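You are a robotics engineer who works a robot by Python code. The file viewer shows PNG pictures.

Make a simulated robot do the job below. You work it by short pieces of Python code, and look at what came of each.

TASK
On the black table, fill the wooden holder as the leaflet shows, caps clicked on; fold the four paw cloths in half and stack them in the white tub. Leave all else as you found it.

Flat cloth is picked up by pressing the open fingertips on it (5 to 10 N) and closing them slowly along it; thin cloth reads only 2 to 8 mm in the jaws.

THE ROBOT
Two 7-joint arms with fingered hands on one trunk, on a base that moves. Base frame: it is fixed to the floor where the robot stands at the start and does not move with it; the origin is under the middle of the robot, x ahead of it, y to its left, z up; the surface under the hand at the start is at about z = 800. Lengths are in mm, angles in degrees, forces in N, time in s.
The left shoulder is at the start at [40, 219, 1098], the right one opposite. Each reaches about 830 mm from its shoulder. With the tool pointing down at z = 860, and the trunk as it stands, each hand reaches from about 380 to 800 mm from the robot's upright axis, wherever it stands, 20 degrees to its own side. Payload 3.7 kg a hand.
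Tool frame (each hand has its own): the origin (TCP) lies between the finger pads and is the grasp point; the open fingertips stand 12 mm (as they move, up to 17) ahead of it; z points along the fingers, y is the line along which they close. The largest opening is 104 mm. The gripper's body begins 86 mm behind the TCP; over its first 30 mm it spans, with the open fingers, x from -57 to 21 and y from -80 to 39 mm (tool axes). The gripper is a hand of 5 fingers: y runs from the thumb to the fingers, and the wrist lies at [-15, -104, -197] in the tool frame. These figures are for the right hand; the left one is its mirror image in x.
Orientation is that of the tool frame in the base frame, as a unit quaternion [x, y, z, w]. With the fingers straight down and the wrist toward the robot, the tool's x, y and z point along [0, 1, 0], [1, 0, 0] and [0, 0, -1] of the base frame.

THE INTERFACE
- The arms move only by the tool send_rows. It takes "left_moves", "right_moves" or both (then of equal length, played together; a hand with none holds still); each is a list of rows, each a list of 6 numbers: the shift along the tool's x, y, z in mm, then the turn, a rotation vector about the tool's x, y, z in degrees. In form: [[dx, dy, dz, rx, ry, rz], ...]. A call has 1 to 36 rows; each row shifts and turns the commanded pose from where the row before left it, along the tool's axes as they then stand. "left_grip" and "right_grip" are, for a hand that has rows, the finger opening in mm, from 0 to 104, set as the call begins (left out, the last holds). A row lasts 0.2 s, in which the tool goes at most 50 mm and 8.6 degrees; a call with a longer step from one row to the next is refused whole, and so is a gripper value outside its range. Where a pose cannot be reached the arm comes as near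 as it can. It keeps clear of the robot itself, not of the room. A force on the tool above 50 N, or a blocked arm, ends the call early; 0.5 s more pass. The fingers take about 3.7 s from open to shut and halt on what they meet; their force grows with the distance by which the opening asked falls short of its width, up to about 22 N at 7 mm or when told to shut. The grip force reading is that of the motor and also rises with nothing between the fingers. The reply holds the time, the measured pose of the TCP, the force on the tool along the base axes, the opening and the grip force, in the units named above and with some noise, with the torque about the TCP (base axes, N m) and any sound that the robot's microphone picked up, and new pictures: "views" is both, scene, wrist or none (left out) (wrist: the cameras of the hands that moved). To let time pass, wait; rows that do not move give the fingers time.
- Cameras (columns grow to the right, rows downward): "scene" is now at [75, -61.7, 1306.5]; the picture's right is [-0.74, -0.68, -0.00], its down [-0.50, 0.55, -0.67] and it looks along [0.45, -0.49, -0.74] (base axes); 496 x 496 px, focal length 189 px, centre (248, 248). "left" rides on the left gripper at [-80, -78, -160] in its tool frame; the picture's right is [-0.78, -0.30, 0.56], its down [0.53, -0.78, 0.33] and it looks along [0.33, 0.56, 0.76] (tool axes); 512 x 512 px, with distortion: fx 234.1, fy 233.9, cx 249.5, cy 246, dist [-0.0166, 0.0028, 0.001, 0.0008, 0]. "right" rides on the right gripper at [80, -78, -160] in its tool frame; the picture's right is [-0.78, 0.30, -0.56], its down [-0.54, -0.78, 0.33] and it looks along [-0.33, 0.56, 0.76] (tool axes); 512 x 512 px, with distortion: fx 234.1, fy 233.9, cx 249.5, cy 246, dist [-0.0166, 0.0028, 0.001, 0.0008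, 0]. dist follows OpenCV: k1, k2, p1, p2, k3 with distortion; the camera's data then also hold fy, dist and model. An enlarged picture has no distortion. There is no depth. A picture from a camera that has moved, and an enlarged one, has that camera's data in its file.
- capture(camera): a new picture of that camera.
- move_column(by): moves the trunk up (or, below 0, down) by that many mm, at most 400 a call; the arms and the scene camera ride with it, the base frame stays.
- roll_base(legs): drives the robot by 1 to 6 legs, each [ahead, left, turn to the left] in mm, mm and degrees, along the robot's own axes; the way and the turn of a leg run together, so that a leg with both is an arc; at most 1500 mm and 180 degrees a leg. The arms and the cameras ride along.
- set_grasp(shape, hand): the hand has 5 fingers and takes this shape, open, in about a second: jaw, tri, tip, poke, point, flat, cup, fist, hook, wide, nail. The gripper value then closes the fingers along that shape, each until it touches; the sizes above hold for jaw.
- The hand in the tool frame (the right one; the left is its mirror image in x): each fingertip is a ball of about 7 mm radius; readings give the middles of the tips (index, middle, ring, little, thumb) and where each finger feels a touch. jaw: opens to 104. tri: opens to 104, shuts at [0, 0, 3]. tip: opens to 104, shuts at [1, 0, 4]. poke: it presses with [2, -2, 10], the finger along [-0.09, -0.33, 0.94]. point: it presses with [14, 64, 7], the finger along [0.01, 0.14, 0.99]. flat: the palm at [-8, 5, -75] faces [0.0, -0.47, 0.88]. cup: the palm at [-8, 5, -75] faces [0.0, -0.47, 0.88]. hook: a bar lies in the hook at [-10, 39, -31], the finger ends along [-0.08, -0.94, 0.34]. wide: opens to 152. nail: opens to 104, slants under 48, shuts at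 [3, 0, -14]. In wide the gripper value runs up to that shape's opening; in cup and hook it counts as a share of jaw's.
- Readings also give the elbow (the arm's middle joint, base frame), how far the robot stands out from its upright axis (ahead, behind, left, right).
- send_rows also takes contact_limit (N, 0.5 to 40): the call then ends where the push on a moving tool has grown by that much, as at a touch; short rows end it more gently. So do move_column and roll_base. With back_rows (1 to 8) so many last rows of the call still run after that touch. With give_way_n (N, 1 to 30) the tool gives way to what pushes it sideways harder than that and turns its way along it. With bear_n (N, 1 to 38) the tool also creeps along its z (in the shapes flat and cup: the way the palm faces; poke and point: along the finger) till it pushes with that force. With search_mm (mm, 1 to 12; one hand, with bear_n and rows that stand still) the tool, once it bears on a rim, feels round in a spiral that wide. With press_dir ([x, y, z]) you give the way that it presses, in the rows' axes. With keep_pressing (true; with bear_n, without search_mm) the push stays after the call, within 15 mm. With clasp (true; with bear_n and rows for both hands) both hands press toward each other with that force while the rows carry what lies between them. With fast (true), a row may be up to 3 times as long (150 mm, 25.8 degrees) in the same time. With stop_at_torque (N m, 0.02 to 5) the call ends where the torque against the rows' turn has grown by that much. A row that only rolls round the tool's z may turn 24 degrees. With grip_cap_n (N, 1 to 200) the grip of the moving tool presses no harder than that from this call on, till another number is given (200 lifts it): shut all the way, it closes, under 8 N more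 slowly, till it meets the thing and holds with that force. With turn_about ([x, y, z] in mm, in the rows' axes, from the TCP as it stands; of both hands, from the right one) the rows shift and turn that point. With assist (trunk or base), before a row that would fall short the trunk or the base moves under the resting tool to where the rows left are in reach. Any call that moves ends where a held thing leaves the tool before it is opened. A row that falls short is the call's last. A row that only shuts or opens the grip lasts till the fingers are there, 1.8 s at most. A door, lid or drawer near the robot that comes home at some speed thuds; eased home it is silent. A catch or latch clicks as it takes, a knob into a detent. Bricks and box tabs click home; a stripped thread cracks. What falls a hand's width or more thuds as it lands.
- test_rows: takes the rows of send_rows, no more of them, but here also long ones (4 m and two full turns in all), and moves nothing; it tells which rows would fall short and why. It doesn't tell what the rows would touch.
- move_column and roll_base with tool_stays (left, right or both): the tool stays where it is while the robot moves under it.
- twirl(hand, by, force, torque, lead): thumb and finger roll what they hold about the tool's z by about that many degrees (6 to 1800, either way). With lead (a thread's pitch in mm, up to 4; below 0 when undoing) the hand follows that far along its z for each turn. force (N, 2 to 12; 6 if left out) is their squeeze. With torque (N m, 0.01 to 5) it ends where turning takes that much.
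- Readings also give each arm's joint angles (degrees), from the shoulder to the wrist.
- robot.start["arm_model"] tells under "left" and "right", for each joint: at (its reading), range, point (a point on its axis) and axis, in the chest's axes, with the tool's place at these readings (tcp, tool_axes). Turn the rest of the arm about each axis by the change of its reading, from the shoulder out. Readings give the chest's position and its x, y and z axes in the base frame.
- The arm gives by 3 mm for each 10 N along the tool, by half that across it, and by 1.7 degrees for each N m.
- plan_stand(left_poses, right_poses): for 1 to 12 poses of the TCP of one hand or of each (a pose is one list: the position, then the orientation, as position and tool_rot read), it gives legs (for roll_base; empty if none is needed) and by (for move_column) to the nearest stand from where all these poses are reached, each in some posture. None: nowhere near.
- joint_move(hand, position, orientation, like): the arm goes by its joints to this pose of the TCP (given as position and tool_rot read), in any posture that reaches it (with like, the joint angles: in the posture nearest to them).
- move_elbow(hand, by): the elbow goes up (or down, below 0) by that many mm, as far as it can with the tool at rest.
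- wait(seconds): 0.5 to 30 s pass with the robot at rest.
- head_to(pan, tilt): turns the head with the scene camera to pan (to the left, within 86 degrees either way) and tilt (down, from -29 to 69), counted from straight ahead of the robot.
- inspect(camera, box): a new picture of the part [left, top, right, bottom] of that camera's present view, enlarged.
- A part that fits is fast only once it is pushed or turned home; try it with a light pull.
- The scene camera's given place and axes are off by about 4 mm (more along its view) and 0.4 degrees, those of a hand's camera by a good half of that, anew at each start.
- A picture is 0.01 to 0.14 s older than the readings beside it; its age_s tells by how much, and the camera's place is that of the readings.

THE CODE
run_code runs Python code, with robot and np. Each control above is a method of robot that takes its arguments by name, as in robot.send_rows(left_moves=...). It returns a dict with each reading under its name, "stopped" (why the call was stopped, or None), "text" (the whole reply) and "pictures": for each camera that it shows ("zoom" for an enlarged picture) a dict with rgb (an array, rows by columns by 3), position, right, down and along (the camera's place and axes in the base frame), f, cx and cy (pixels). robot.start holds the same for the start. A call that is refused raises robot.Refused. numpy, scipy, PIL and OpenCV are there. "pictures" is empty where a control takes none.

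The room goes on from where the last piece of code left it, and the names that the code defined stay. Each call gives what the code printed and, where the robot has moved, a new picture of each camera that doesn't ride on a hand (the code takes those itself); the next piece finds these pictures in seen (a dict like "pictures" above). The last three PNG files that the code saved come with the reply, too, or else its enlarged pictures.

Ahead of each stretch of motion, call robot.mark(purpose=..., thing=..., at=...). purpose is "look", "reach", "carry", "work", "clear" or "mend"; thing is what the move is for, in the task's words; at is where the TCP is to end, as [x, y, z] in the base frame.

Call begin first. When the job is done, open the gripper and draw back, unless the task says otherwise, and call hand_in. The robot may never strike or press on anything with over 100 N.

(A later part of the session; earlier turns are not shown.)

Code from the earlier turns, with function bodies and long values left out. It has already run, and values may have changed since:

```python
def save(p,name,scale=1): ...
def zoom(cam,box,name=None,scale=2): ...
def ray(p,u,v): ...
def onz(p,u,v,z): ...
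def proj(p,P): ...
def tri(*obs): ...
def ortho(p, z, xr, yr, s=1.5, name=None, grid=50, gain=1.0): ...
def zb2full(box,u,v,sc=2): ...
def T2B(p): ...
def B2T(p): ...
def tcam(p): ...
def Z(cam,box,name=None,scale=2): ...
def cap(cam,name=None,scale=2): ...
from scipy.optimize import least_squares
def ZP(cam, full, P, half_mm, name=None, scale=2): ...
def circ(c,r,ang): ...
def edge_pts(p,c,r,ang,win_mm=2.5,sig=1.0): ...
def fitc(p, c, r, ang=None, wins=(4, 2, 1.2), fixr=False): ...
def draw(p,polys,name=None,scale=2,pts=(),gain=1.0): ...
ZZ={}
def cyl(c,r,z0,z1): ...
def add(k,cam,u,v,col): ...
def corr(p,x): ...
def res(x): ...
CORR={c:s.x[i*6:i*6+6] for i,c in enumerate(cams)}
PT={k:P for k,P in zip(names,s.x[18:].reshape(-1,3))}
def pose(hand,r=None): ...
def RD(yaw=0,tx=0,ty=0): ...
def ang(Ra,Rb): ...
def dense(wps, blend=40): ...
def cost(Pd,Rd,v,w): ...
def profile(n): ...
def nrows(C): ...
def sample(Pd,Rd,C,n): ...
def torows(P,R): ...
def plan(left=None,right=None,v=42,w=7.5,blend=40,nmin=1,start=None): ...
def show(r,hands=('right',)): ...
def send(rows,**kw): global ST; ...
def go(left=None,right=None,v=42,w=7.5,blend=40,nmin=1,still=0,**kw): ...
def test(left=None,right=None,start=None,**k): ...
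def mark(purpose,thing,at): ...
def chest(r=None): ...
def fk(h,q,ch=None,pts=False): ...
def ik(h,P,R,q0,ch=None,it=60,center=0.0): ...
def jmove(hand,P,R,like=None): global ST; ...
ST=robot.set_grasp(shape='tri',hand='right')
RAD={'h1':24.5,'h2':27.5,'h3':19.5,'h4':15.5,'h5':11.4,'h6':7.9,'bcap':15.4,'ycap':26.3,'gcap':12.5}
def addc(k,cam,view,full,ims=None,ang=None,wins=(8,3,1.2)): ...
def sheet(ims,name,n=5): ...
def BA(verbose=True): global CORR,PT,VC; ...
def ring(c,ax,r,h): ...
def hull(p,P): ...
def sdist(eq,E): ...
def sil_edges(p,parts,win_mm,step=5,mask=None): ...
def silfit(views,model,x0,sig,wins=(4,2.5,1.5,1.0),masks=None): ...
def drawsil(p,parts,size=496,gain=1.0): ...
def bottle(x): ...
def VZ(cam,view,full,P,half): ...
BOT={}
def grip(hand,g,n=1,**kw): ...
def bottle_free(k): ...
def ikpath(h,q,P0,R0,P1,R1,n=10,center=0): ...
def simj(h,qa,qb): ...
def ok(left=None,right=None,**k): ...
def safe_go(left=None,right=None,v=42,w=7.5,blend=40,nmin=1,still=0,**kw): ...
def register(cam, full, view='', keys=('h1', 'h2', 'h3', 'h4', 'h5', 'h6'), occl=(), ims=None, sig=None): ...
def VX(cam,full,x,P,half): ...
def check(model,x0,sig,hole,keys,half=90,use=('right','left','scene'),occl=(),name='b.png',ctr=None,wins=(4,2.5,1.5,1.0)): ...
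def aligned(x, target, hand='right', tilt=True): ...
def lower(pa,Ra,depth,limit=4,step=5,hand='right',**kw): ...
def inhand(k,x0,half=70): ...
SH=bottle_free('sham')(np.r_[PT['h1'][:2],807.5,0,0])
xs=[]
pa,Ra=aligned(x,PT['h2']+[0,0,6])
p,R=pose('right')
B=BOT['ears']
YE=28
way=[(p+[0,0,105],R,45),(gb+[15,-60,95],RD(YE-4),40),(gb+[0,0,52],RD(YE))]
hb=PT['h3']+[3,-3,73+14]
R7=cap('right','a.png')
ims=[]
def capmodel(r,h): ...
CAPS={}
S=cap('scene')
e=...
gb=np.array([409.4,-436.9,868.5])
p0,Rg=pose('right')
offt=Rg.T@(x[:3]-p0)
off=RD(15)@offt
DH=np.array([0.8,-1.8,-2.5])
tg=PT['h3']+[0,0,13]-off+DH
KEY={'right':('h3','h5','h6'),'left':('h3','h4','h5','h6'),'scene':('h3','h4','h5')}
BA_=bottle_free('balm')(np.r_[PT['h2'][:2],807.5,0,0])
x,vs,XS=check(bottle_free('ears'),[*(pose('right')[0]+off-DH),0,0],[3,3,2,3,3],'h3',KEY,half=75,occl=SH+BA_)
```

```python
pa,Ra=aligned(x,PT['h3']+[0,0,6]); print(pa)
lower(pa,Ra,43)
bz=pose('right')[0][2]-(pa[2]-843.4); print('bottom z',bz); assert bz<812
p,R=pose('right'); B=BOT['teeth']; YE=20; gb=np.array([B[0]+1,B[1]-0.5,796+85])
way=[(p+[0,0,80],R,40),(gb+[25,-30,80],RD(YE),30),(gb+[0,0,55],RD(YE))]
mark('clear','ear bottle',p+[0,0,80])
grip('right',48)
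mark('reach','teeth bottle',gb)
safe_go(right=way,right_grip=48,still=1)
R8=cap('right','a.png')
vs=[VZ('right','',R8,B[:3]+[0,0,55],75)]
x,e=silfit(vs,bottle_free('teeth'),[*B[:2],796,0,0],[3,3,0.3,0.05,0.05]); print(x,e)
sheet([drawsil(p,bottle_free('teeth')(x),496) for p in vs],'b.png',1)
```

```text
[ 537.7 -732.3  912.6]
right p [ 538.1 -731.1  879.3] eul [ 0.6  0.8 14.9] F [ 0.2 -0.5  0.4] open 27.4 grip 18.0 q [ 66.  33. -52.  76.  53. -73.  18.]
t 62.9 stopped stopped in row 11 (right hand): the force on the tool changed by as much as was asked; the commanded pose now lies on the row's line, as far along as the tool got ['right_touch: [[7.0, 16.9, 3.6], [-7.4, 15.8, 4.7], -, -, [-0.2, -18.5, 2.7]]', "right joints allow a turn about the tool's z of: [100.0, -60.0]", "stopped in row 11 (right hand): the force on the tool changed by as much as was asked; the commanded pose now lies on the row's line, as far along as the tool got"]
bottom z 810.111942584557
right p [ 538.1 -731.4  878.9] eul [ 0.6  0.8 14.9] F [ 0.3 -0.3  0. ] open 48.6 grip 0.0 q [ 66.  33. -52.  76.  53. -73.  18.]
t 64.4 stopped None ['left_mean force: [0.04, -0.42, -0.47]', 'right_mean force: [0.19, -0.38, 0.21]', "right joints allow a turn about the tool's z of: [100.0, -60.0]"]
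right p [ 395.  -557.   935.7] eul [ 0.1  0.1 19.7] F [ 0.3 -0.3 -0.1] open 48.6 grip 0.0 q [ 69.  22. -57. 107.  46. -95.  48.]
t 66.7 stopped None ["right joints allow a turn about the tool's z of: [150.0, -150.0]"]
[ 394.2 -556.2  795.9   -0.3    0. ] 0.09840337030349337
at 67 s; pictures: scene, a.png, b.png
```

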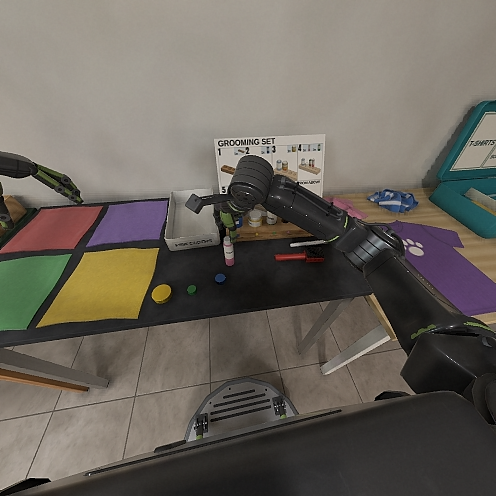

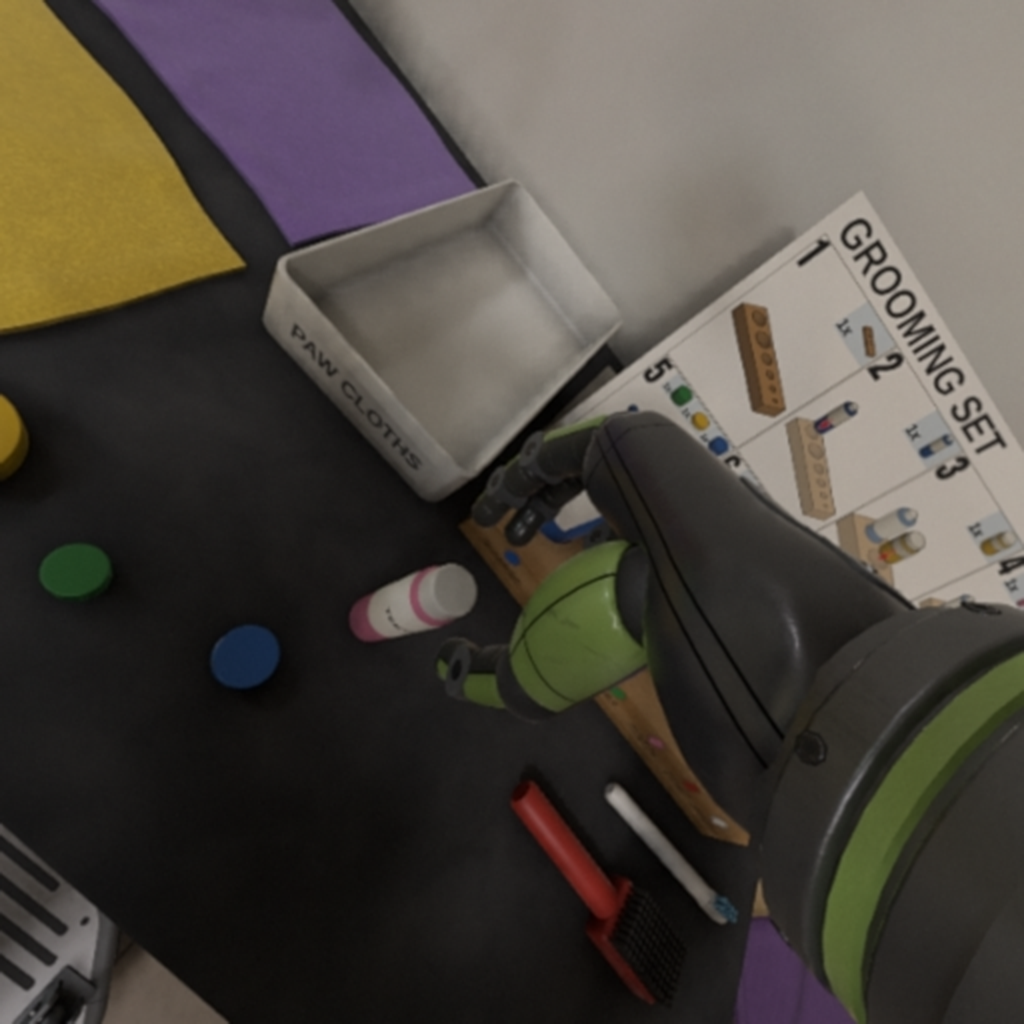

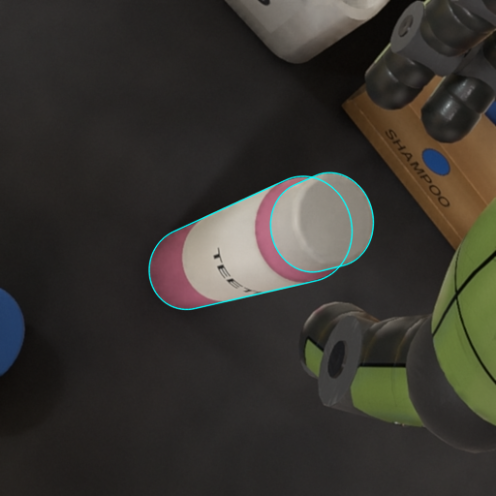

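```python
gb=np.array([394.6,-556.1,881])
safe_go(right=[(gb,RD(YE))],v=25,right_grip=42)
grip('right',10,grip_cap_n=16)
x,vs=inhand('teeth',[*x[:3],0,0],75)
p0,Rg=pose('right'); offt=Rg.T@(x[:3]-p0); off=RD(15)@offt
assert ST['right_finger_force']>8
DH=np.array([0.8,-1.6,-2.5])
tg=PT['h4']+[0,0,13]-off+DH
mark('carry','teeth bottle into its hole in the wooden holder',tg-[0,0,43])
safe_go(right=[(p0+[0,0,75],Rg,50),(tg+[-55,10,22],RD(15),45),(tg,RD(15))],v=40,still=1)
KEY={'right':('h4','h6'),'left':('h4','h5','h6'),'scene':('h4','h5')}
EA=bottle_free('ears')(np.r_[PT['h3'][:2],807.5,0,0])
x,vs,XS=check(bottle_free('teeth'),[*(pose('right')[0]+off-DH),0,0],[3,3,2,3,3],'h4',KEY,half=80,occl=SH+BA_+EA)
```

```text
right p [ 395.1 -556.1  880.8] eul [-0.3 -0.2 20.3] F [ 0.2  0.2 -0.4] open 40.3 grip 0.1 q [ 63.  24. -61. 107.  41. -89.  48.]
t 67.8 stopped None ["right joints allow a turn about the tool's z of: [140.0, -190.0]"]
right p [ 395.2 -555.7  880.9] eul [-0.2 -0.2 20.3] F [0.6 0.1 0. ] open 19.8 grip 15.6 q [ 63.  24. -61. 107.  41. -89.  48.]
t 69.1 stopped None ['left_mean force: [0.05, -0.45, -0.45]', 'right_mean force: [0.51, -0.1, -0.08]', 'right_touch: [[7.2, 13.3, 3.6], [-7.6, 12.4, 3.3], -, -, [-0.2, -12.6, 3.3]]', "right joints allow a turn about the tool's z of: [140.0, -190.0]"]
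in hand [ 393.8 -557.5  795.9    0.2    0.9] 0.14 from TCP [ -1.4  -1.7 -85. ]
right p [ 535.6 -782.4  933.3] eul [-0.2  0.1 14.8] F [ 0.2 -0.2 -1.1] open 19.4 grip 15.7 q [ 70.  38. -47.  76.  57. -78.  12.]
t 71.9 stopped None ['right_touch: [[7.3, 13.3, 4.6], [-5.8, 13.1, 3.6], -, -, [-0.3, -14.2, 3.3]]', "right joints allow a turn about the tool's z of: [110.0, -60.0]"]
right reg [-0.98 -3.14 -1.32  0.   -0.03  0.07] 0.04 {'h4': 27, 'h6': 60}
left reg [ 0.23  1.64 -0.07  0.08 -0.05  0.01] 0.11 {'h4': 24, 'h5': 35, 'h6': 60}
scene reg [-0.1   0.23 -0.39  0.01  0.02 -0.05] 0.08 {'h4': 39, 'h5': 60}
fit [ 533.5 -779.6  851.2    1.1   -0.2] 0.23 to hole [ -0.3  -1.3 -13.8]
at 72 s; pictures: scene, b.png
```

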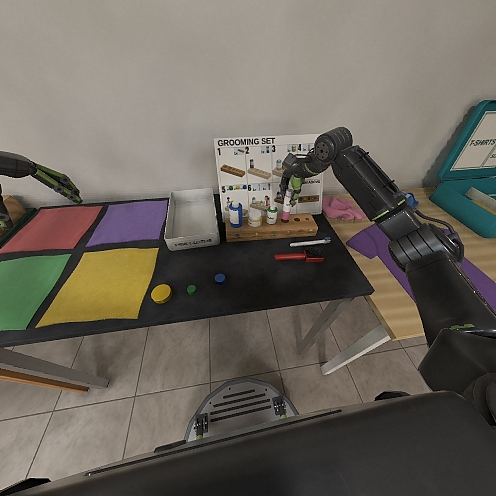

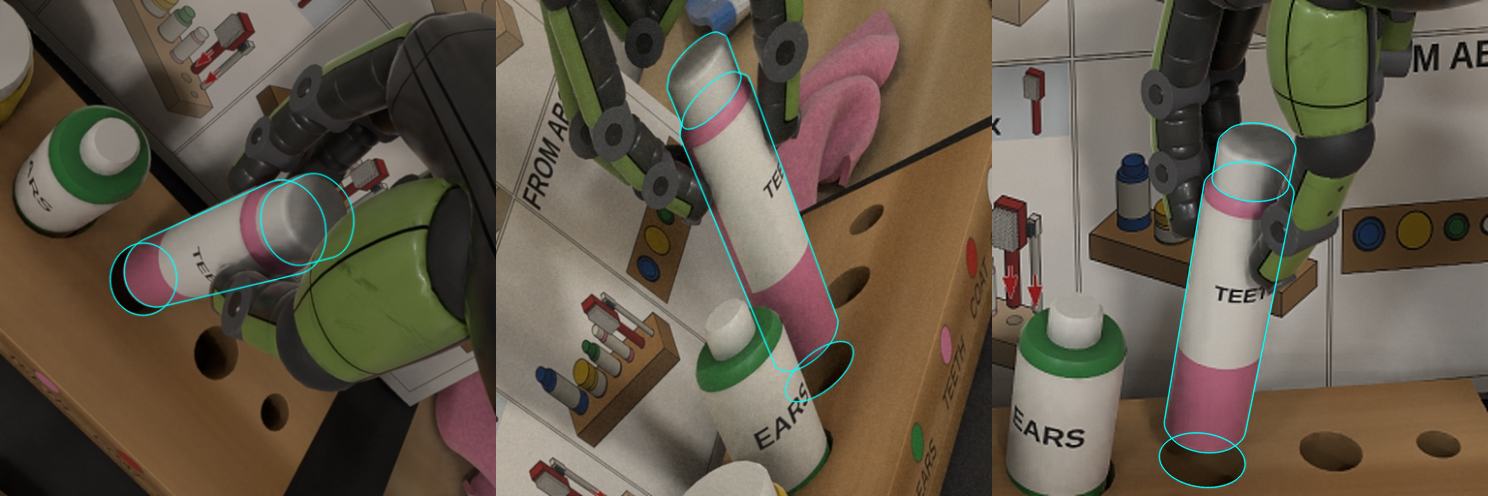

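```python
pa,Ra=aligned(x,PT['h4']+[0,0,6]); print(pa)
lower(pa,Ra,43)
bz=pose('right')[0][2]-(pa[2]-843.4); print('bottom z',bz); assert bz<812
p,R=pose('right'); YE=20; gb=np.array([329.8,-521.2,796+13])
way=[(p+[0,0,70],R,35),(p+[-90,55,60],RD(YE),80),(gb+[5,-8,75],RD(YE),30),(gb+[0,0,35],RD(YE))]
mark('clear','teeth bottle',p+[0,0,70])
grip('right',40)
mark('reach','blue cap',gb)
safe_go(right=way,right_grip=50,still=1)
R9=cap('right','a.png')
CM={'bcap':capmodel(15.55,15.5),'gcap':capmodel(12.6,15.5),'ycap':capmodel(26.55,15.5)}
vs=[VZ('right','',R9,gb-[0,0,5],40)]
x,e=silfit(vs,CM['bcap'],[*gb[:2],796,0,0],[3,3,2,0.05,0.05]); print(x,e)
sheet([drawsil(p,CM['bcap'](x),496) for p in vs],'b.png',1)
```

```text
[ 533.7 -783.4  925.6]
right p [ 533.9 -782.9  891.7] eul [-0.4 -0.9 15.1] F [ 0.1 -0.1  0. ] open 18.2 grip 16.0 q [ 65.  39. -49.  78.  56. -72.  14.]
t 74.6 stopped stopped in row 11 (right hand): the force on the tool changed by as much as was asked; the commanded pose now lies on the row's line, as far along as the tool got ['right_touch: [[6.6, 12.5, 4.0], [-7.1, 11.7, 5.1], -, -, [-0.3, -14.0, 3.1]]', "right joints allow a turn about the tool's z of: [120.0, -60.0]", "stopped in row 11 (right hand): the force on the tool changed by as much as was asked; the commanded pose now lies on the row's line, as far along as the tool got"]
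bottom z 809.52627424125
right p [ 533.8 -783.   891.6] eul [-0.4 -0.9 15.1] F [0.2 0.2 0.2] open 40.7 grip 0.1 q [ 65.  39. -49.  78.  56. -72.  14.]
t 76.1 stopped None ['left_mean force: [-0.01, -0.5, -0.36]', 'right_mean force: [0.37, -0.2, 0.12]', "right joints allow a turn about the tool's z of: [120.0, -60.0]"]
right p [ 330.3 -519.8  843.8] eul [ 0.1  0.1 19.8] F [0.3 0.  0. ] open 49.0 grip 0.2 q [ 57.  20. -66. 116.  32. -94.  58.]
t 79.1 stopped None ["right joints allow a turn about the tool's z of: [110.0, -220.0]"]
[ 327.2 -520.3  795.6   -0.    -0. ] 0.019278573551609758
at 79 s; pictures: scene, a.png, b.png
```

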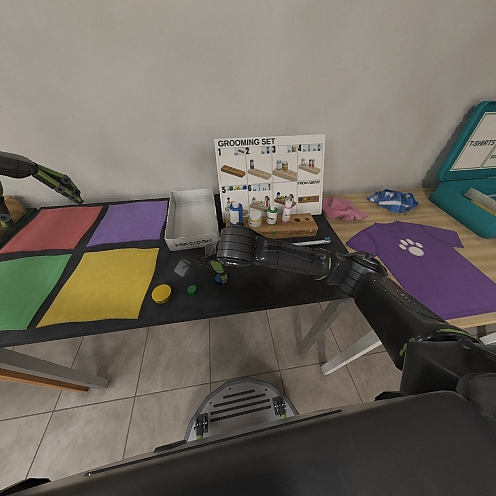

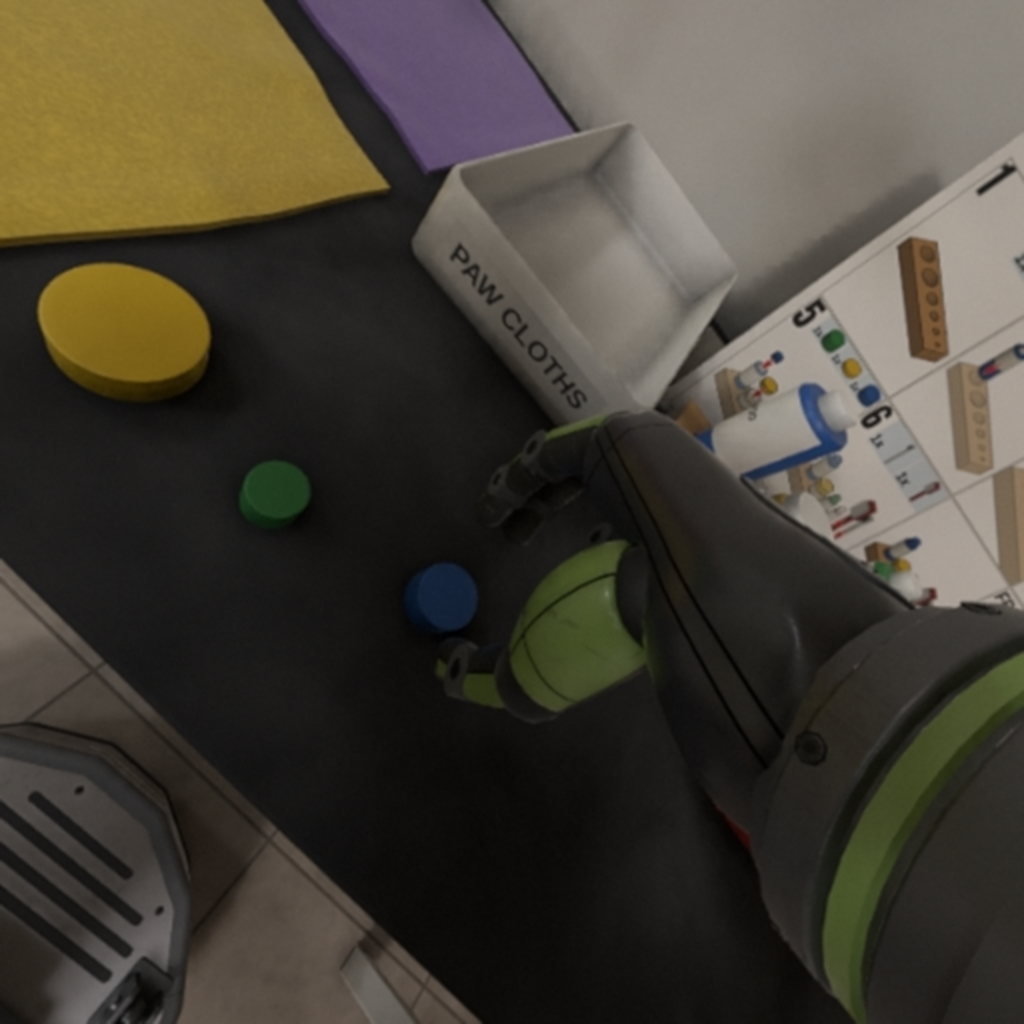

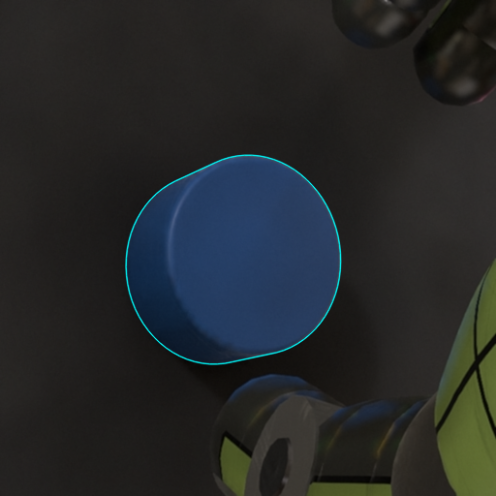

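```python
NECK={}; HOLE={'sham':'h1','balm':'h2','ears':'h3','teeth':'h4'}
def axis_of(x):
    ax=np.array([np.tan(np.radians(x[3])),np.tan(np.radians(x[4])),1]); return ax/np.linalg.norm(ax)
S=cap('scene'); L=cap('left'); ims=[]
xS=register('scene',S,'',('h5','h6')); xL=register('left',L,'left2',('h5','h6'))
for k in('sham','balm','ears'):
    c=np.r_[PT[HOLE[k]][:2],807.5+BOT[k][6]*0.65]
    vv=[VX('scene',S,xS,c,60),VX('left',L,xL,c,60)]
    xx,e=silfit(vv,bottle_free(k),[*PT[HOLE[k]][:2],807.5,0,0],[1,1,2,2,2],wins=(2.5,1.5,1)); NECK[k]=xx
    print(k,xx,round(e,2),'top',xx[:3]+axis_of(xx)*BOT[k][6]); ims+=[drawsil(v,bottle_free(k)(xx),330) for v in vv]
sheet(ims,'b.png',2)
gb=np.array([328.2,-520.1,808.3])
safe_go(right=[(gb,RD(YE))],v=14,right_grip=44,contact_limit=3)
grip('right',10,grip_cap_n=20)
Rr=cap('right','a.png'); vs=[VZ('right','',Rr,gb-[0,0,5],40)]
x,e=silfit(vs,CM['bcap'],x,[3,3,1,2,2],wins=(2.5,1.5,1)); print(x,e,x[:3]-pose('right')[0])
sheet([drawsil(p,CM['bcap'](x),496) for p in vs],'c.png',1)
```

```text
scene reg [-0.09  0.17 -0.35  0.02  0.01  0.03] 0.08 {'h5': 60, 'h6': 60}
left reg [ 0.23  2.33 -0.1   0.13 -0.07  0.02] 0.15 {'h5': 56, 'h6': 60}
sham [ 542.7 -596.4  808.5   -0.1   -0.3] 0.22 top [ 542.5 -597.   928.7]
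balm [ 538.8 -665.7  808.6    0.3    0.1] 0.16 top [ 539.2 -665.6  876.5]
ears [ 536.2 -728.1  809.2    0.3   -0. ] 0.16 top [ 536.7 -728.2  906.8]
right p [ 328.  -520.4  808.7] eul [-0.1 -0.2 19.9] F [ 0.2 -0.2  0.1] open 44.5 grip 0.2 q [ 54.  21. -69. 115.  28. -90.  59.]
t 81.2 stopped None ["right joints allow a turn about the tool's z of: [110.0, -220.0]"]
right p [ 327.8 -520.2  808.7] eul [-0.1 -0.2 19.9] F [ 0.1 -0.3 -0.1] open 23.2 grip 20.1 q [ 54.  21. -69. 115.  28. -90.  59.]
t 82.5 stopped None ['left_mean force: [-0.27, -0.39, -0.56]', 'right_mean force: [0.09, -0.2, 0.27]', 'right_touch: [[6.3, 14.0, 2.6], [-7.0, 13.6, 2.4], -, -, [-0.1, -14.4, 1.4]]', "right joints allow a turn about the tool's z of: [110.0, -220.0]"]
[ 326.7 -521.   795.9   -0.8    0.2] 0.03624073148644079 [ -1.1  -0.8 -12.8]
at 82 s; pictures: scene, b.png, a.png, c.png
```

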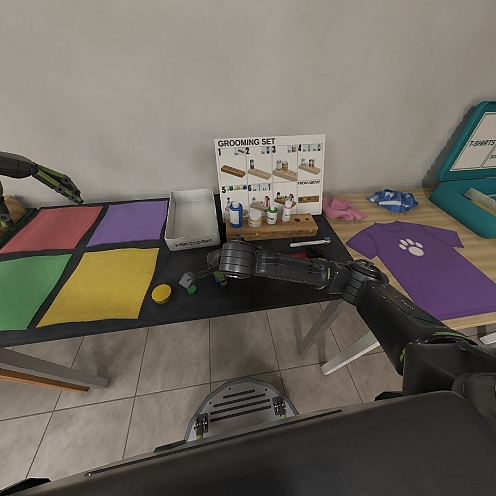

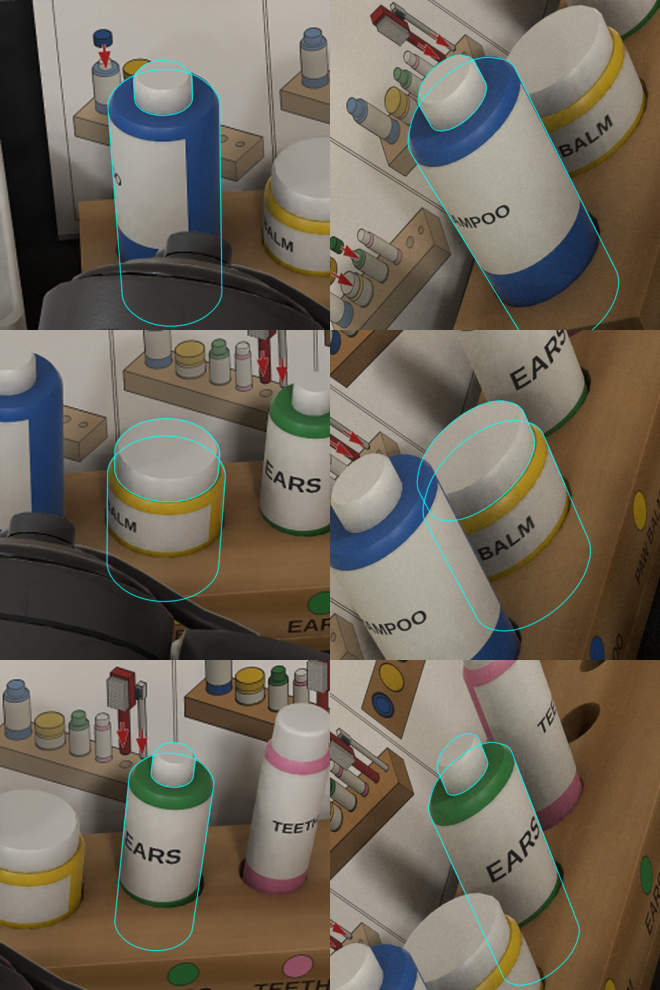

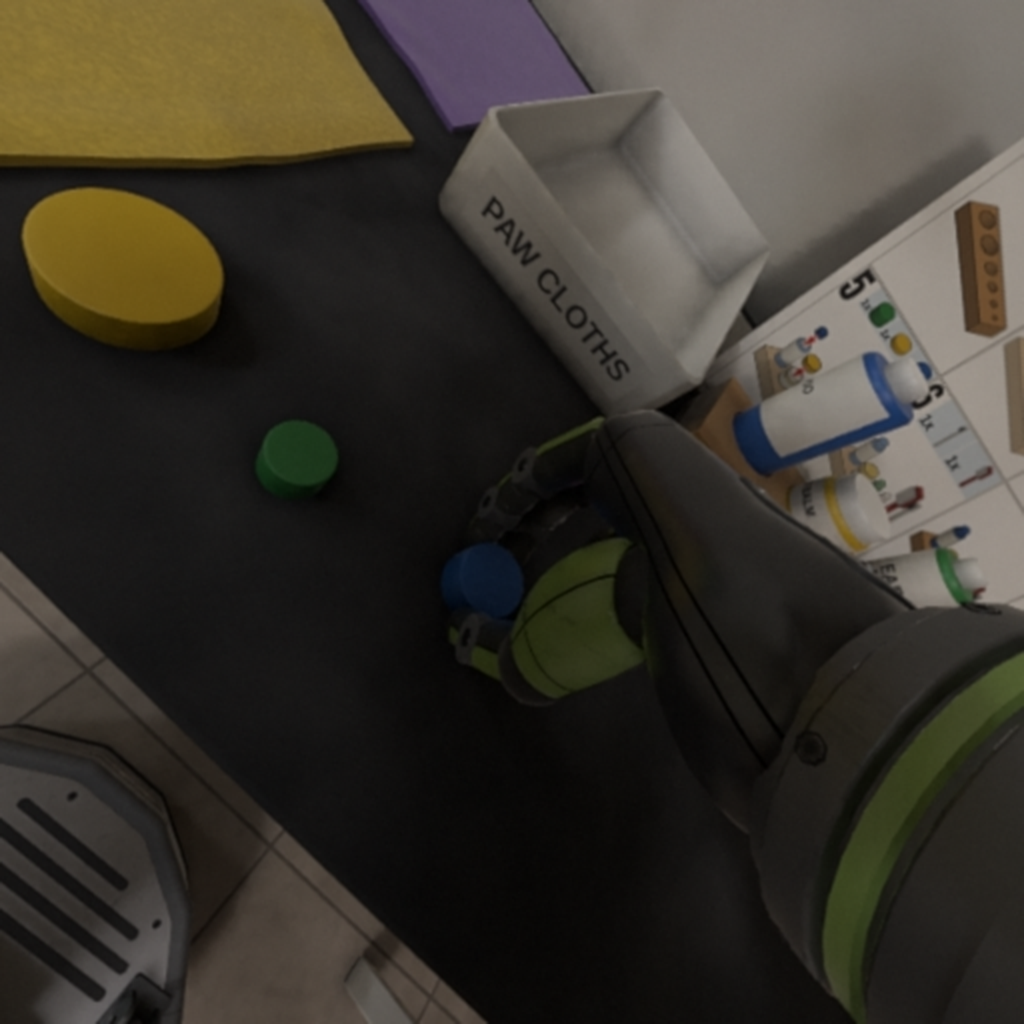

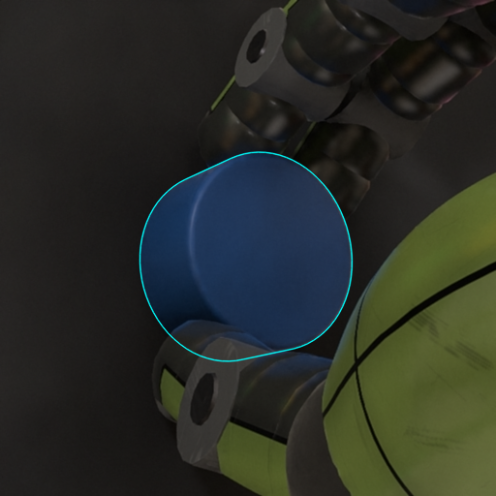

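```python
def carry_cap(ck,k,x,yaw,via,DH=(1.5,-1.8,-2.0),gap=11):
    p0,Rg=pose('right'); offt=Rg.T@(x[:3]-p0); off=RD(yaw)@offt
    top=NECK[k][:3]+axis_of(NECK[k])*BOT[k][6]; tg=top+[0,0,gap]-off+DH
    mark('carry',{'bcap':'blue cap onto the shampoo bottle','gcap':'green cap onto the ear bottle','ycap':'yellow cap onto the paw balm jar'}[ck],tg-[0,0,gap+11])
    safe_go(right=via(p0,Rg,tg)+[(tg,RD(yaw))],v=40,still=1)
    return pose('right')[0]+off-DH
def check_cap(ck,k,c0,keys,use=('right','left','scene')):
    def model(x): return bottle_free(k)(x[5:])+CM[ck](x[:5])
    x0=np.r_[c0,0,0,NECK[k]]; top=NECK[k][:3]+axis_of(NECK[k])*BOT[k][6]; vs=[]
    occ=sum([bottle_free(j)(np.r_[PT[HOLE[j]][:2],837.5-30*0,0,0]) for j in()],[])
    for cam in use:
        full=cap(cam); xx=register(cam,full,'left2' if cam=='left' else '',keys[cam]) if keys.get(cam) else CORR[cam]+np.array(keys.get(cam+'x',np.zeros(6)))
        vs.append(VX(cam,full,xx,top-[0,0,5],50))
    # per view: bottle first (gives the view's own offset), then the cap
    vv=[]
    for v in vs:
        def sh(d):
            q=dict(v); q['position']=v['position']+v['right']*d[0]+v['down']*d[1]; return q
        d=np.zeros(2)
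        for w in(3.5,2,1.2):
            parts=bottle_free(k)(NECK[k]); allp=parts+CM[ck](np.r_[c0,0,0]); Es,ppm=sil_edges(sh(d),allp,w)
            rs=lambda d:np.concatenate([sdist(hull(sh(d),P)[1],E)/ppm for P,E in zip(parts,Es) if len(E)])
            d=least_squares(rs,d,loss='cauchy',f_scale=max(.25,w/6)).x
        print('view shift',d); vv.append(sh(d))
    x,e=silfit(vv,CM[ck],np.r_[c0,0,0],[3,3,2,2,2]); print('cap',x,round(e,2),'to neck top',top-x[:3])
    if len(vv)>2:
        for i in range(3): print('  ',silfit([v for j,v in enumerate(vv) if j!=i],CM[ck],x,[3,3,2,2,2],(1.5,1))[0])
    sheet([drawsil(p,bottle_free(k)(NECK[k])+CM[ck](x),496) for p in vv],'b.png',len(vv))
    return x,top,vv
c0=carry_cap('bcap','sham',x,15,lambda p0,Rg,tg:[(p0+[10,0,110],Rg,70),(tg+[-45,12,25],RD(15),40)])
x,top,vv=check_cap('bcap','sham',c0,{'rightx':[0.2,-0.3,-3.5,0.5,0,0.4],'left':('h5','h6'),'scene':('h5',)})
```

```text
right p [ 545.8 -598.   950. ] eul [ 0.   0.  15.2] F [ 0.5 -0.3 -0.1] open 22.0 grip 19.8 q [ 76.  15. -54.  69.  46. -81.  27.]
t 85.4 stopped None ['right_touch: [[6.9, 13.8, 4.1], [-6.9, 13.4, 3.4], -, -, [-1.1, -15.0, 2.2]]', "right joints allow a turn about the tool's z of: [80.0, -60.0]"]
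left reg [ 0.33  0.47 -0.02  0.02  0.   -0.03] 0.18 {'h5': 58, 'h6': 60}
scene reg [-0.07  0.13 -0.16  0.01  0.02 -0.02] 0.08 {'h5': 60}
view shift [ 0.5 -1. ]
view shift [-0.4  0.6]
view shift [-0.  0.]
cap [ 545.8 -597.   938.5    0.3    1.2] 0.13 to neck top [-3.3  0.1 -9.8]
   [ 545.9 -597.1  938.5    0.6    1.5]
   [ 545.6 -597.   938.8    0.     1.5]
   [ 545.7 -597.   938.6    0.3    1.2]
at 85 s; pictures: scene, b.png
```

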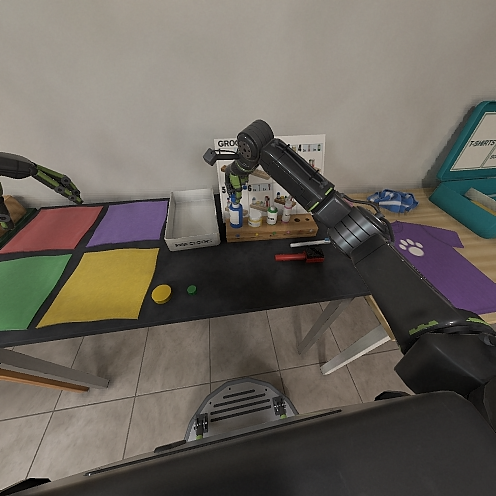

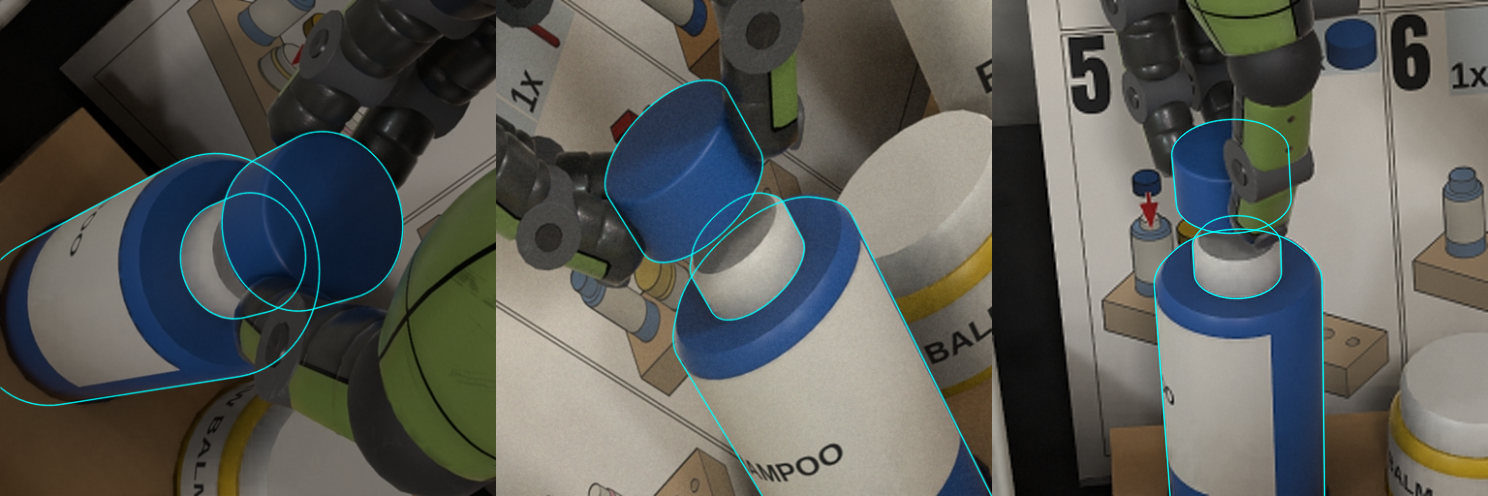

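```python
mark('work','blue cap pressed onto the shampoo bottle',pose('right')[0]+top-x[:3]-[0,0,11])
pa,Ra=aligned(x,top+[0,0,3]); print(pa)
lower(pa,Ra,18,limit=4,step=3)
print('cap bottom below neck top',(pa[2]-3)-pose('right')[0][2])
ZP('left',cap('left'),top,45,'a.png',1)
```

```text
[ 542.5 -598.2  943.2]
right p [ 542.8 -598.   930.5] eul [ 0.8 -0.5 15.2] F [ 0.6 -0.4  1.8] open 22.0 grip 20.0 q [ 74.  16. -54.  71.  45. -80.  28.]
t 87.7 stopped stopped in row 8 (right hand): the force on the tool changed by as much as was asked; the commanded pose now lies on the row's line, as far along as the tool got ['right_touch: [[7.1, 13.4, 4.6], [-6.8, 14.5, 2.6], -, -, [-1.1, -15.8, 1.5]]', "right joints allow a turn about the tool's z of: [80.0, -60.0]", "stopped in row 8 (right hand): the force on the tool changed by as much as was asked; the commanded pose now lies on the row's line, as far along as the tool got"]
cap bottom below neck top 9.673192664427575
at 88 s; pictures: scene, a.png
```

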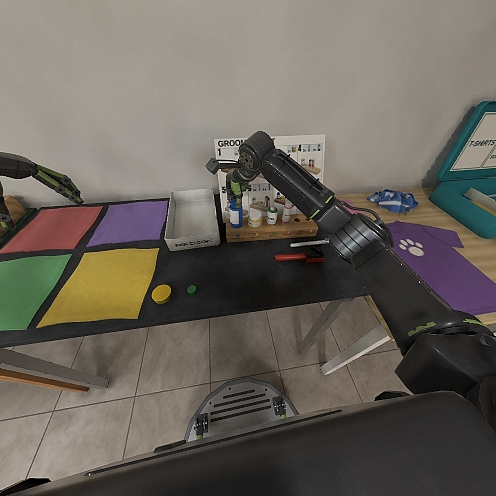

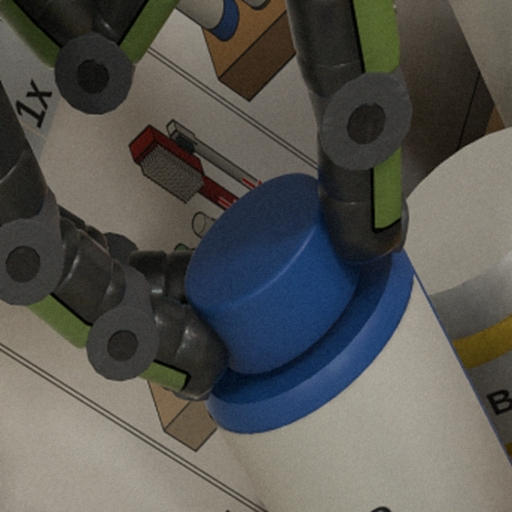

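```python
z0=pose('right')[0][2]
send({'right_moves':[[0.]*6]*6},bear_n=20); print('sank',z0-pose('right')[0][2]); print(ST['right_fingertips'])
v1=ZP('left',cap('left'),top,45); v2=ZP('scene',cap('scene'),top,45); v3=ZP('right',cap('right'),top,45)
sheet([v['rgb'][:496,:496] for v in(v1,v2,v3)],'a.png',3)
```

```text
right p [ 543.7 -597.4  928.3] eul [ 1.1 -1.7 14.8] F [-0.1 -2.1 19.4] open 22.4 grip 20.2 q [ 73.  16. -53.  71.  44. -78.  29.]
t 89.0 stopped None ['left_mean force: [0.31, -0.14, -0.36]', 'right_mean force: [0.13, -1.12, 13.64]', 'right_touch: [[6.7, 15.0, 7.1], [-7.9, 14.0, 3.3], -, -, [-0.2, -14.9, 2.4]]', "right joints allow a turn about the tool's z of: [80.0, -60.0]", 'heard: snap']
sank 2.2000000000000455
[[8.8, 16.9, 3.0], [-8.9, 17.2, 2.5], [-25.4, -4.7, -65.1], [-37.9, -5.7, -69.6], [-0.9, -20.1, 2.2]]
at 89 s; pictures: scene, a.png
```

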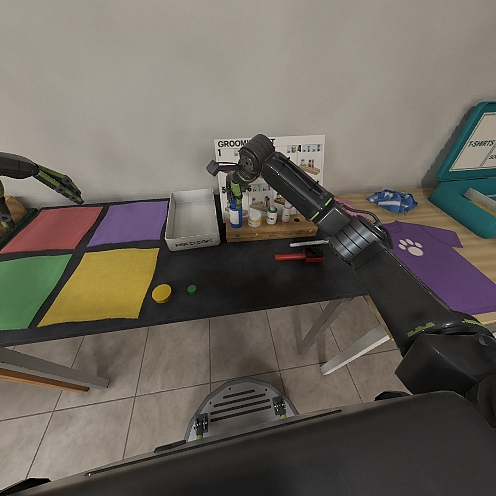

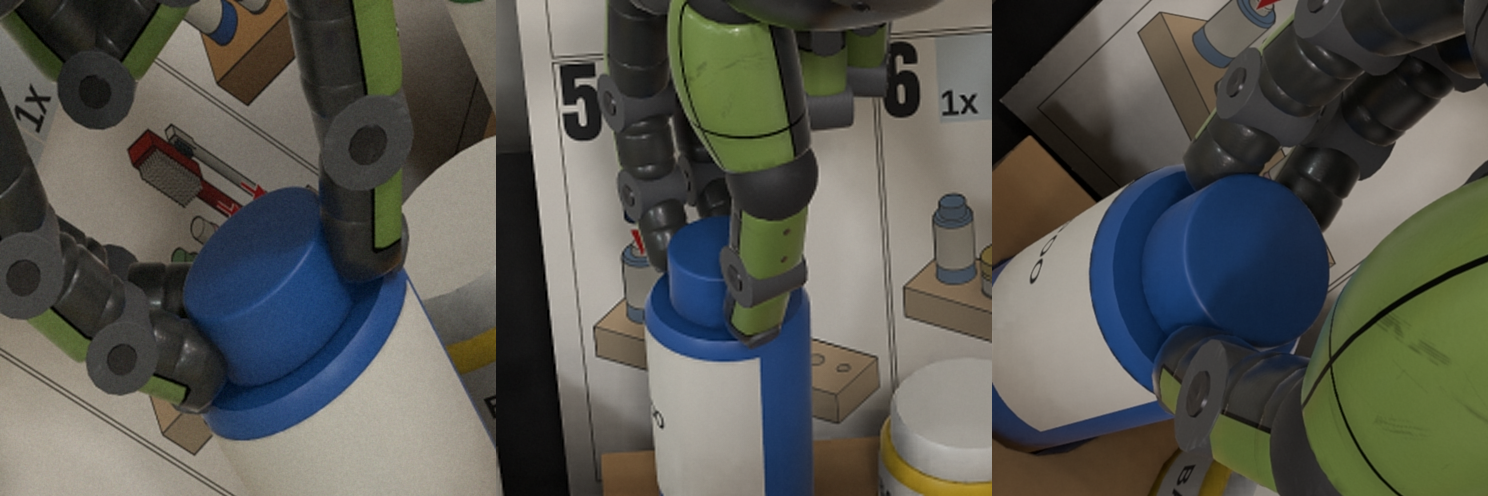

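```python
z1=pose('right')[0][2]
mark('work','blue cap: light pull to check it',pose('right')[0]+[0,0,4])
send({'right_moves':[[0,0,-3,0,0,0],[0,0,-3,0,0,0],[0.]*6,[0.]*6]}); print('rose',pose('right')[0][2]-z1)
v1=ZP('left',cap('left'),top,45); v2=ZP('scene',cap('scene'),top,45); v3=ZP('right',cap('right'),top,45)
sheet([v['rgb'][:496,:496] for v in(v1,v2,v3)],'a.png',3)
```

```text
right p [ 543.6 -597.4  928.5] eul [ 1.2 -1.2 14.8] F [ 0.8  0.2 12.3] open 22.4 grip 19.4 q [ 73.  16. -53.  71.  44. -79.  29.]
t 89.9 stopped None ['left_mean force: [0.29, -0.16, -0.4]', 'right_mean force: [0.38, -0.48, 12.82]', 'right_touch: [[7.8, 15.4, 6.6], [-8.3, 14.7, 3.8], -, -, [-1.8, -14.7, 1.0]]', "right joints allow a turn about the tool's z of: [80.0, -60.0]"]
rose 0.20000000000004547
at 90 s; pictures: scene, a.png
```

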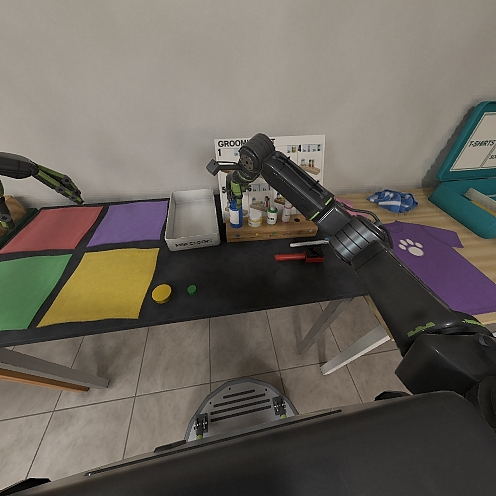

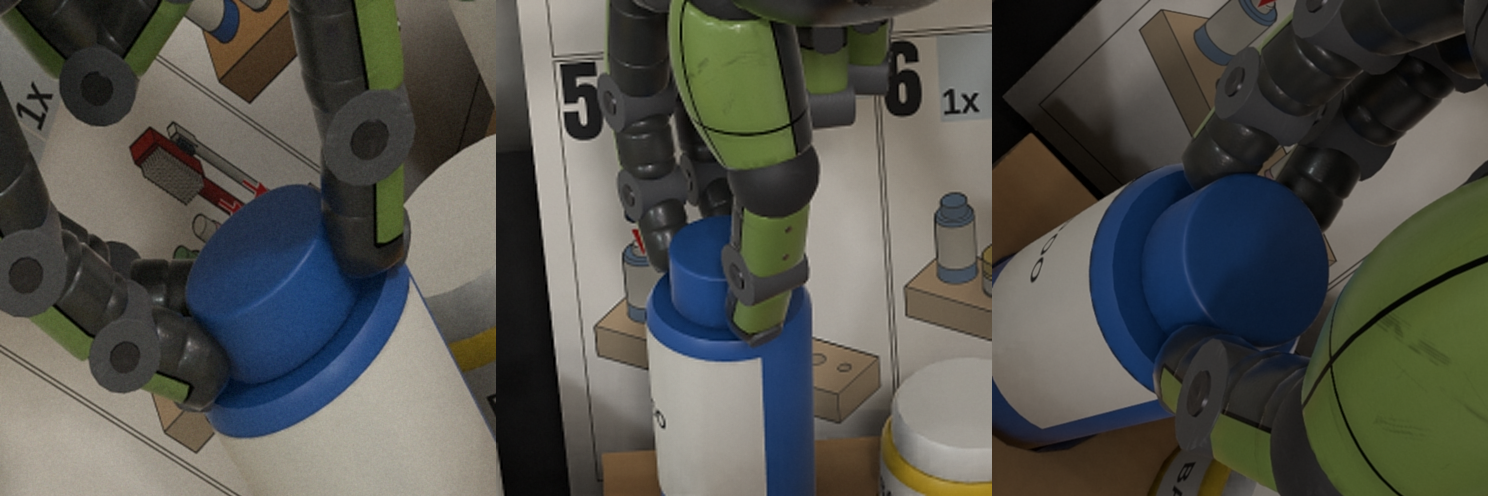

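```python
send({'right_moves':[[0,0,-5,0,0,0],[0,0,-5,0,0,0],[0,0,-4,0,0,0],[0.]*6,[0.]*6]}); print('rose',pose('right')[0][2]-z1)
v1=ZP('left',cap('left'),top,45); v2=ZP('scene',cap('scene'),top,45); v3=ZP('right',cap('right'),top,45)
sheet([v['rgb'][:496,:496] for v in(v1,v2,v3)],'a.png',3)
```

```text
right p [ 542.9 -598.2  935.1] eul [ 1.  -0.4 15.2] F [ 0.4  0.  -1.8] open 20.9 grip 19.7 q [ 74.  16. -53.  71.  45. -80.  28.]
t 91.4 stopped None ['left_mean force: [0.29, 0.03, -0.34]', 'right_mean force: [0.48, -0.26, -1.91]', 'right_touch: [[7.8, 13.3, 4.8], [-7.1, 13.9, 3.0], -, -, [-1.4, -14.6, 2.2]]', "right joints allow a turn about the tool's z of: [80.0, -60.0]"]
rose 6.800000000000068
at 91 s; pictures: scene, a.png
```

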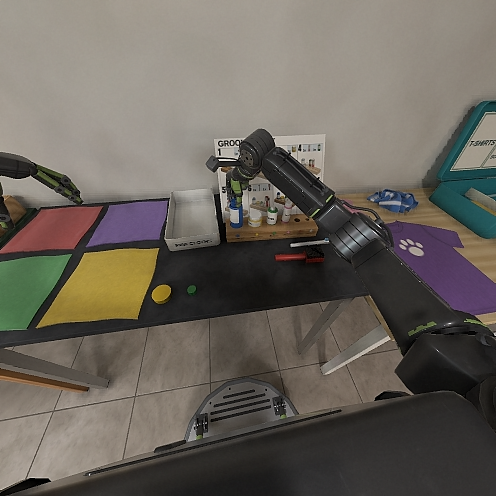

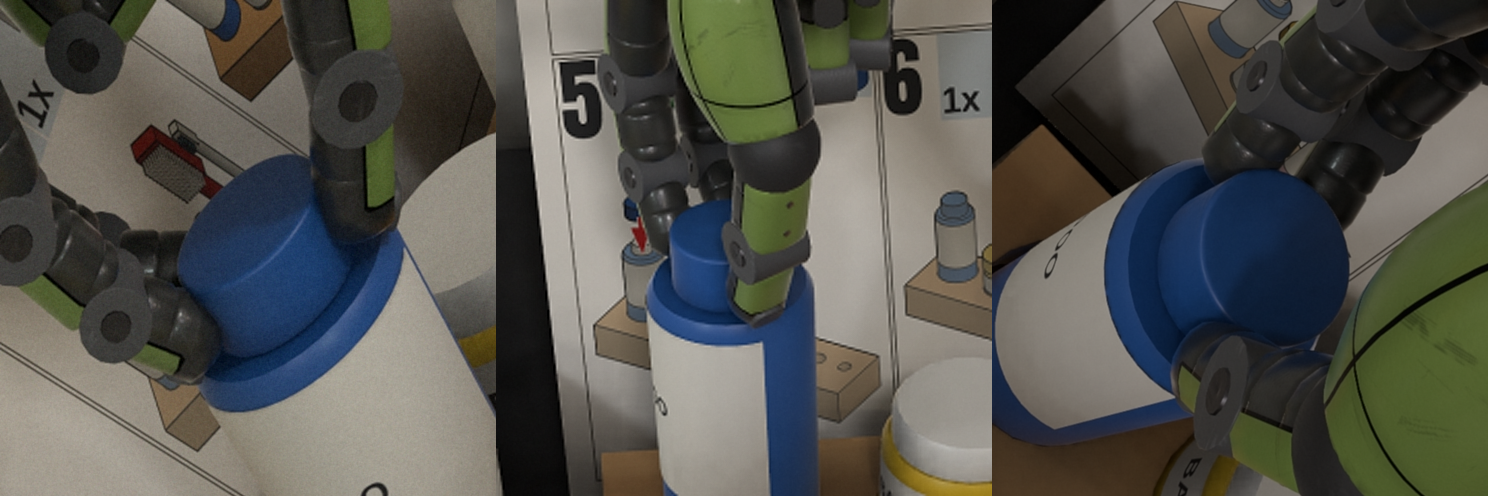

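```python
send({'right_moves':[[0,0,3,0,0,0]]*3},contact_limit=3)
p,R=pose('right'); YE=20; gb=np.array([304.5,-353.0,796+13])
way=[(p+[0,0,45],R,25),(p+[-110,90,30],RD(YE),80),(gb+[5,-8,75],RD(YE),30),(gb+[0,0,35],RD(YE))]
print(ok(right=way+[(gb,RD(YE))]))
mark('clear','blue cap',p+[0,0,45])
grip('right',44)
mark('reach','yellow cap',gb)
safe_go(right=way,right_grip=72,still=1)
Rr=cap('right','a.png')
vs=[VZ('right','',Rr,gb-[0,0,5],45)]
x,e=silfit(vs,CM['ycap'],[*gb[:2],796,0,0],[3,3,2,0.05,0.05]); print(x,e)
sheet([drawsil(p,CM['ycap'](x),496) for p in vs],'b.png',1)
```

```text
right p [ 542.4 -598.3  929.9] eul [ 1.  -0.4 15.2] F [ 0.5 -0.1  0.6] open 20.5 grip 19.6 q [ 73.  16. -53.  71.  45. -80.  28.]
t 92.8 stopped stopped in row 3 (right hand): the force on the tool changed by as much as was asked; the commanded pose now lies on the row's line, as far along as the tool got ['right_touch: [[6.4, 13.0, 3.6], [-7.3, 13.6, 3.1], -, -, [-1.1, -14.8, 3.5]]', "right joints allow a turn about the tool's z of: [80.0, -60.0]", "stopped in row 3 (right hand): the force on the tool changed by as much as was asked; the commanded pose now lies on the row's line, as far along as the tool got"]
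['every row is in reach']
right p [ 542.3 -598.3  929.4] eul [ 1.  -0.4 15.2] F [0. 0. 0.] open 45.2 grip 0.0 q [ 73.  16. -53.  71.  45. -80.  28.]
t 94.3 stopped None ['left_mean force: [0.08, -0.05, -0.44]', 'right_mean force: [0.13, -0.4, 0.44]', "right joints allow a turn about the tool's z of: [80.0, -60.0]"]
right p [ 305.2 -352.2  844.1] eul [ 0.1  0.1 19.8] F [ 0.5  0.4 -0.1] open 70.3 grip 0.0 q [ 76.  -7. -88.  92.  40. -87.  79.]
t 97.2 stopped None ["right joints allow a turn about the tool's z of: [40.0, -130.0]"]
[ 303.1 -352.4  795.1   -0.    -0. ] 0.026540881806715176
at 97 s; pictures: scene, a.png, b.png
```

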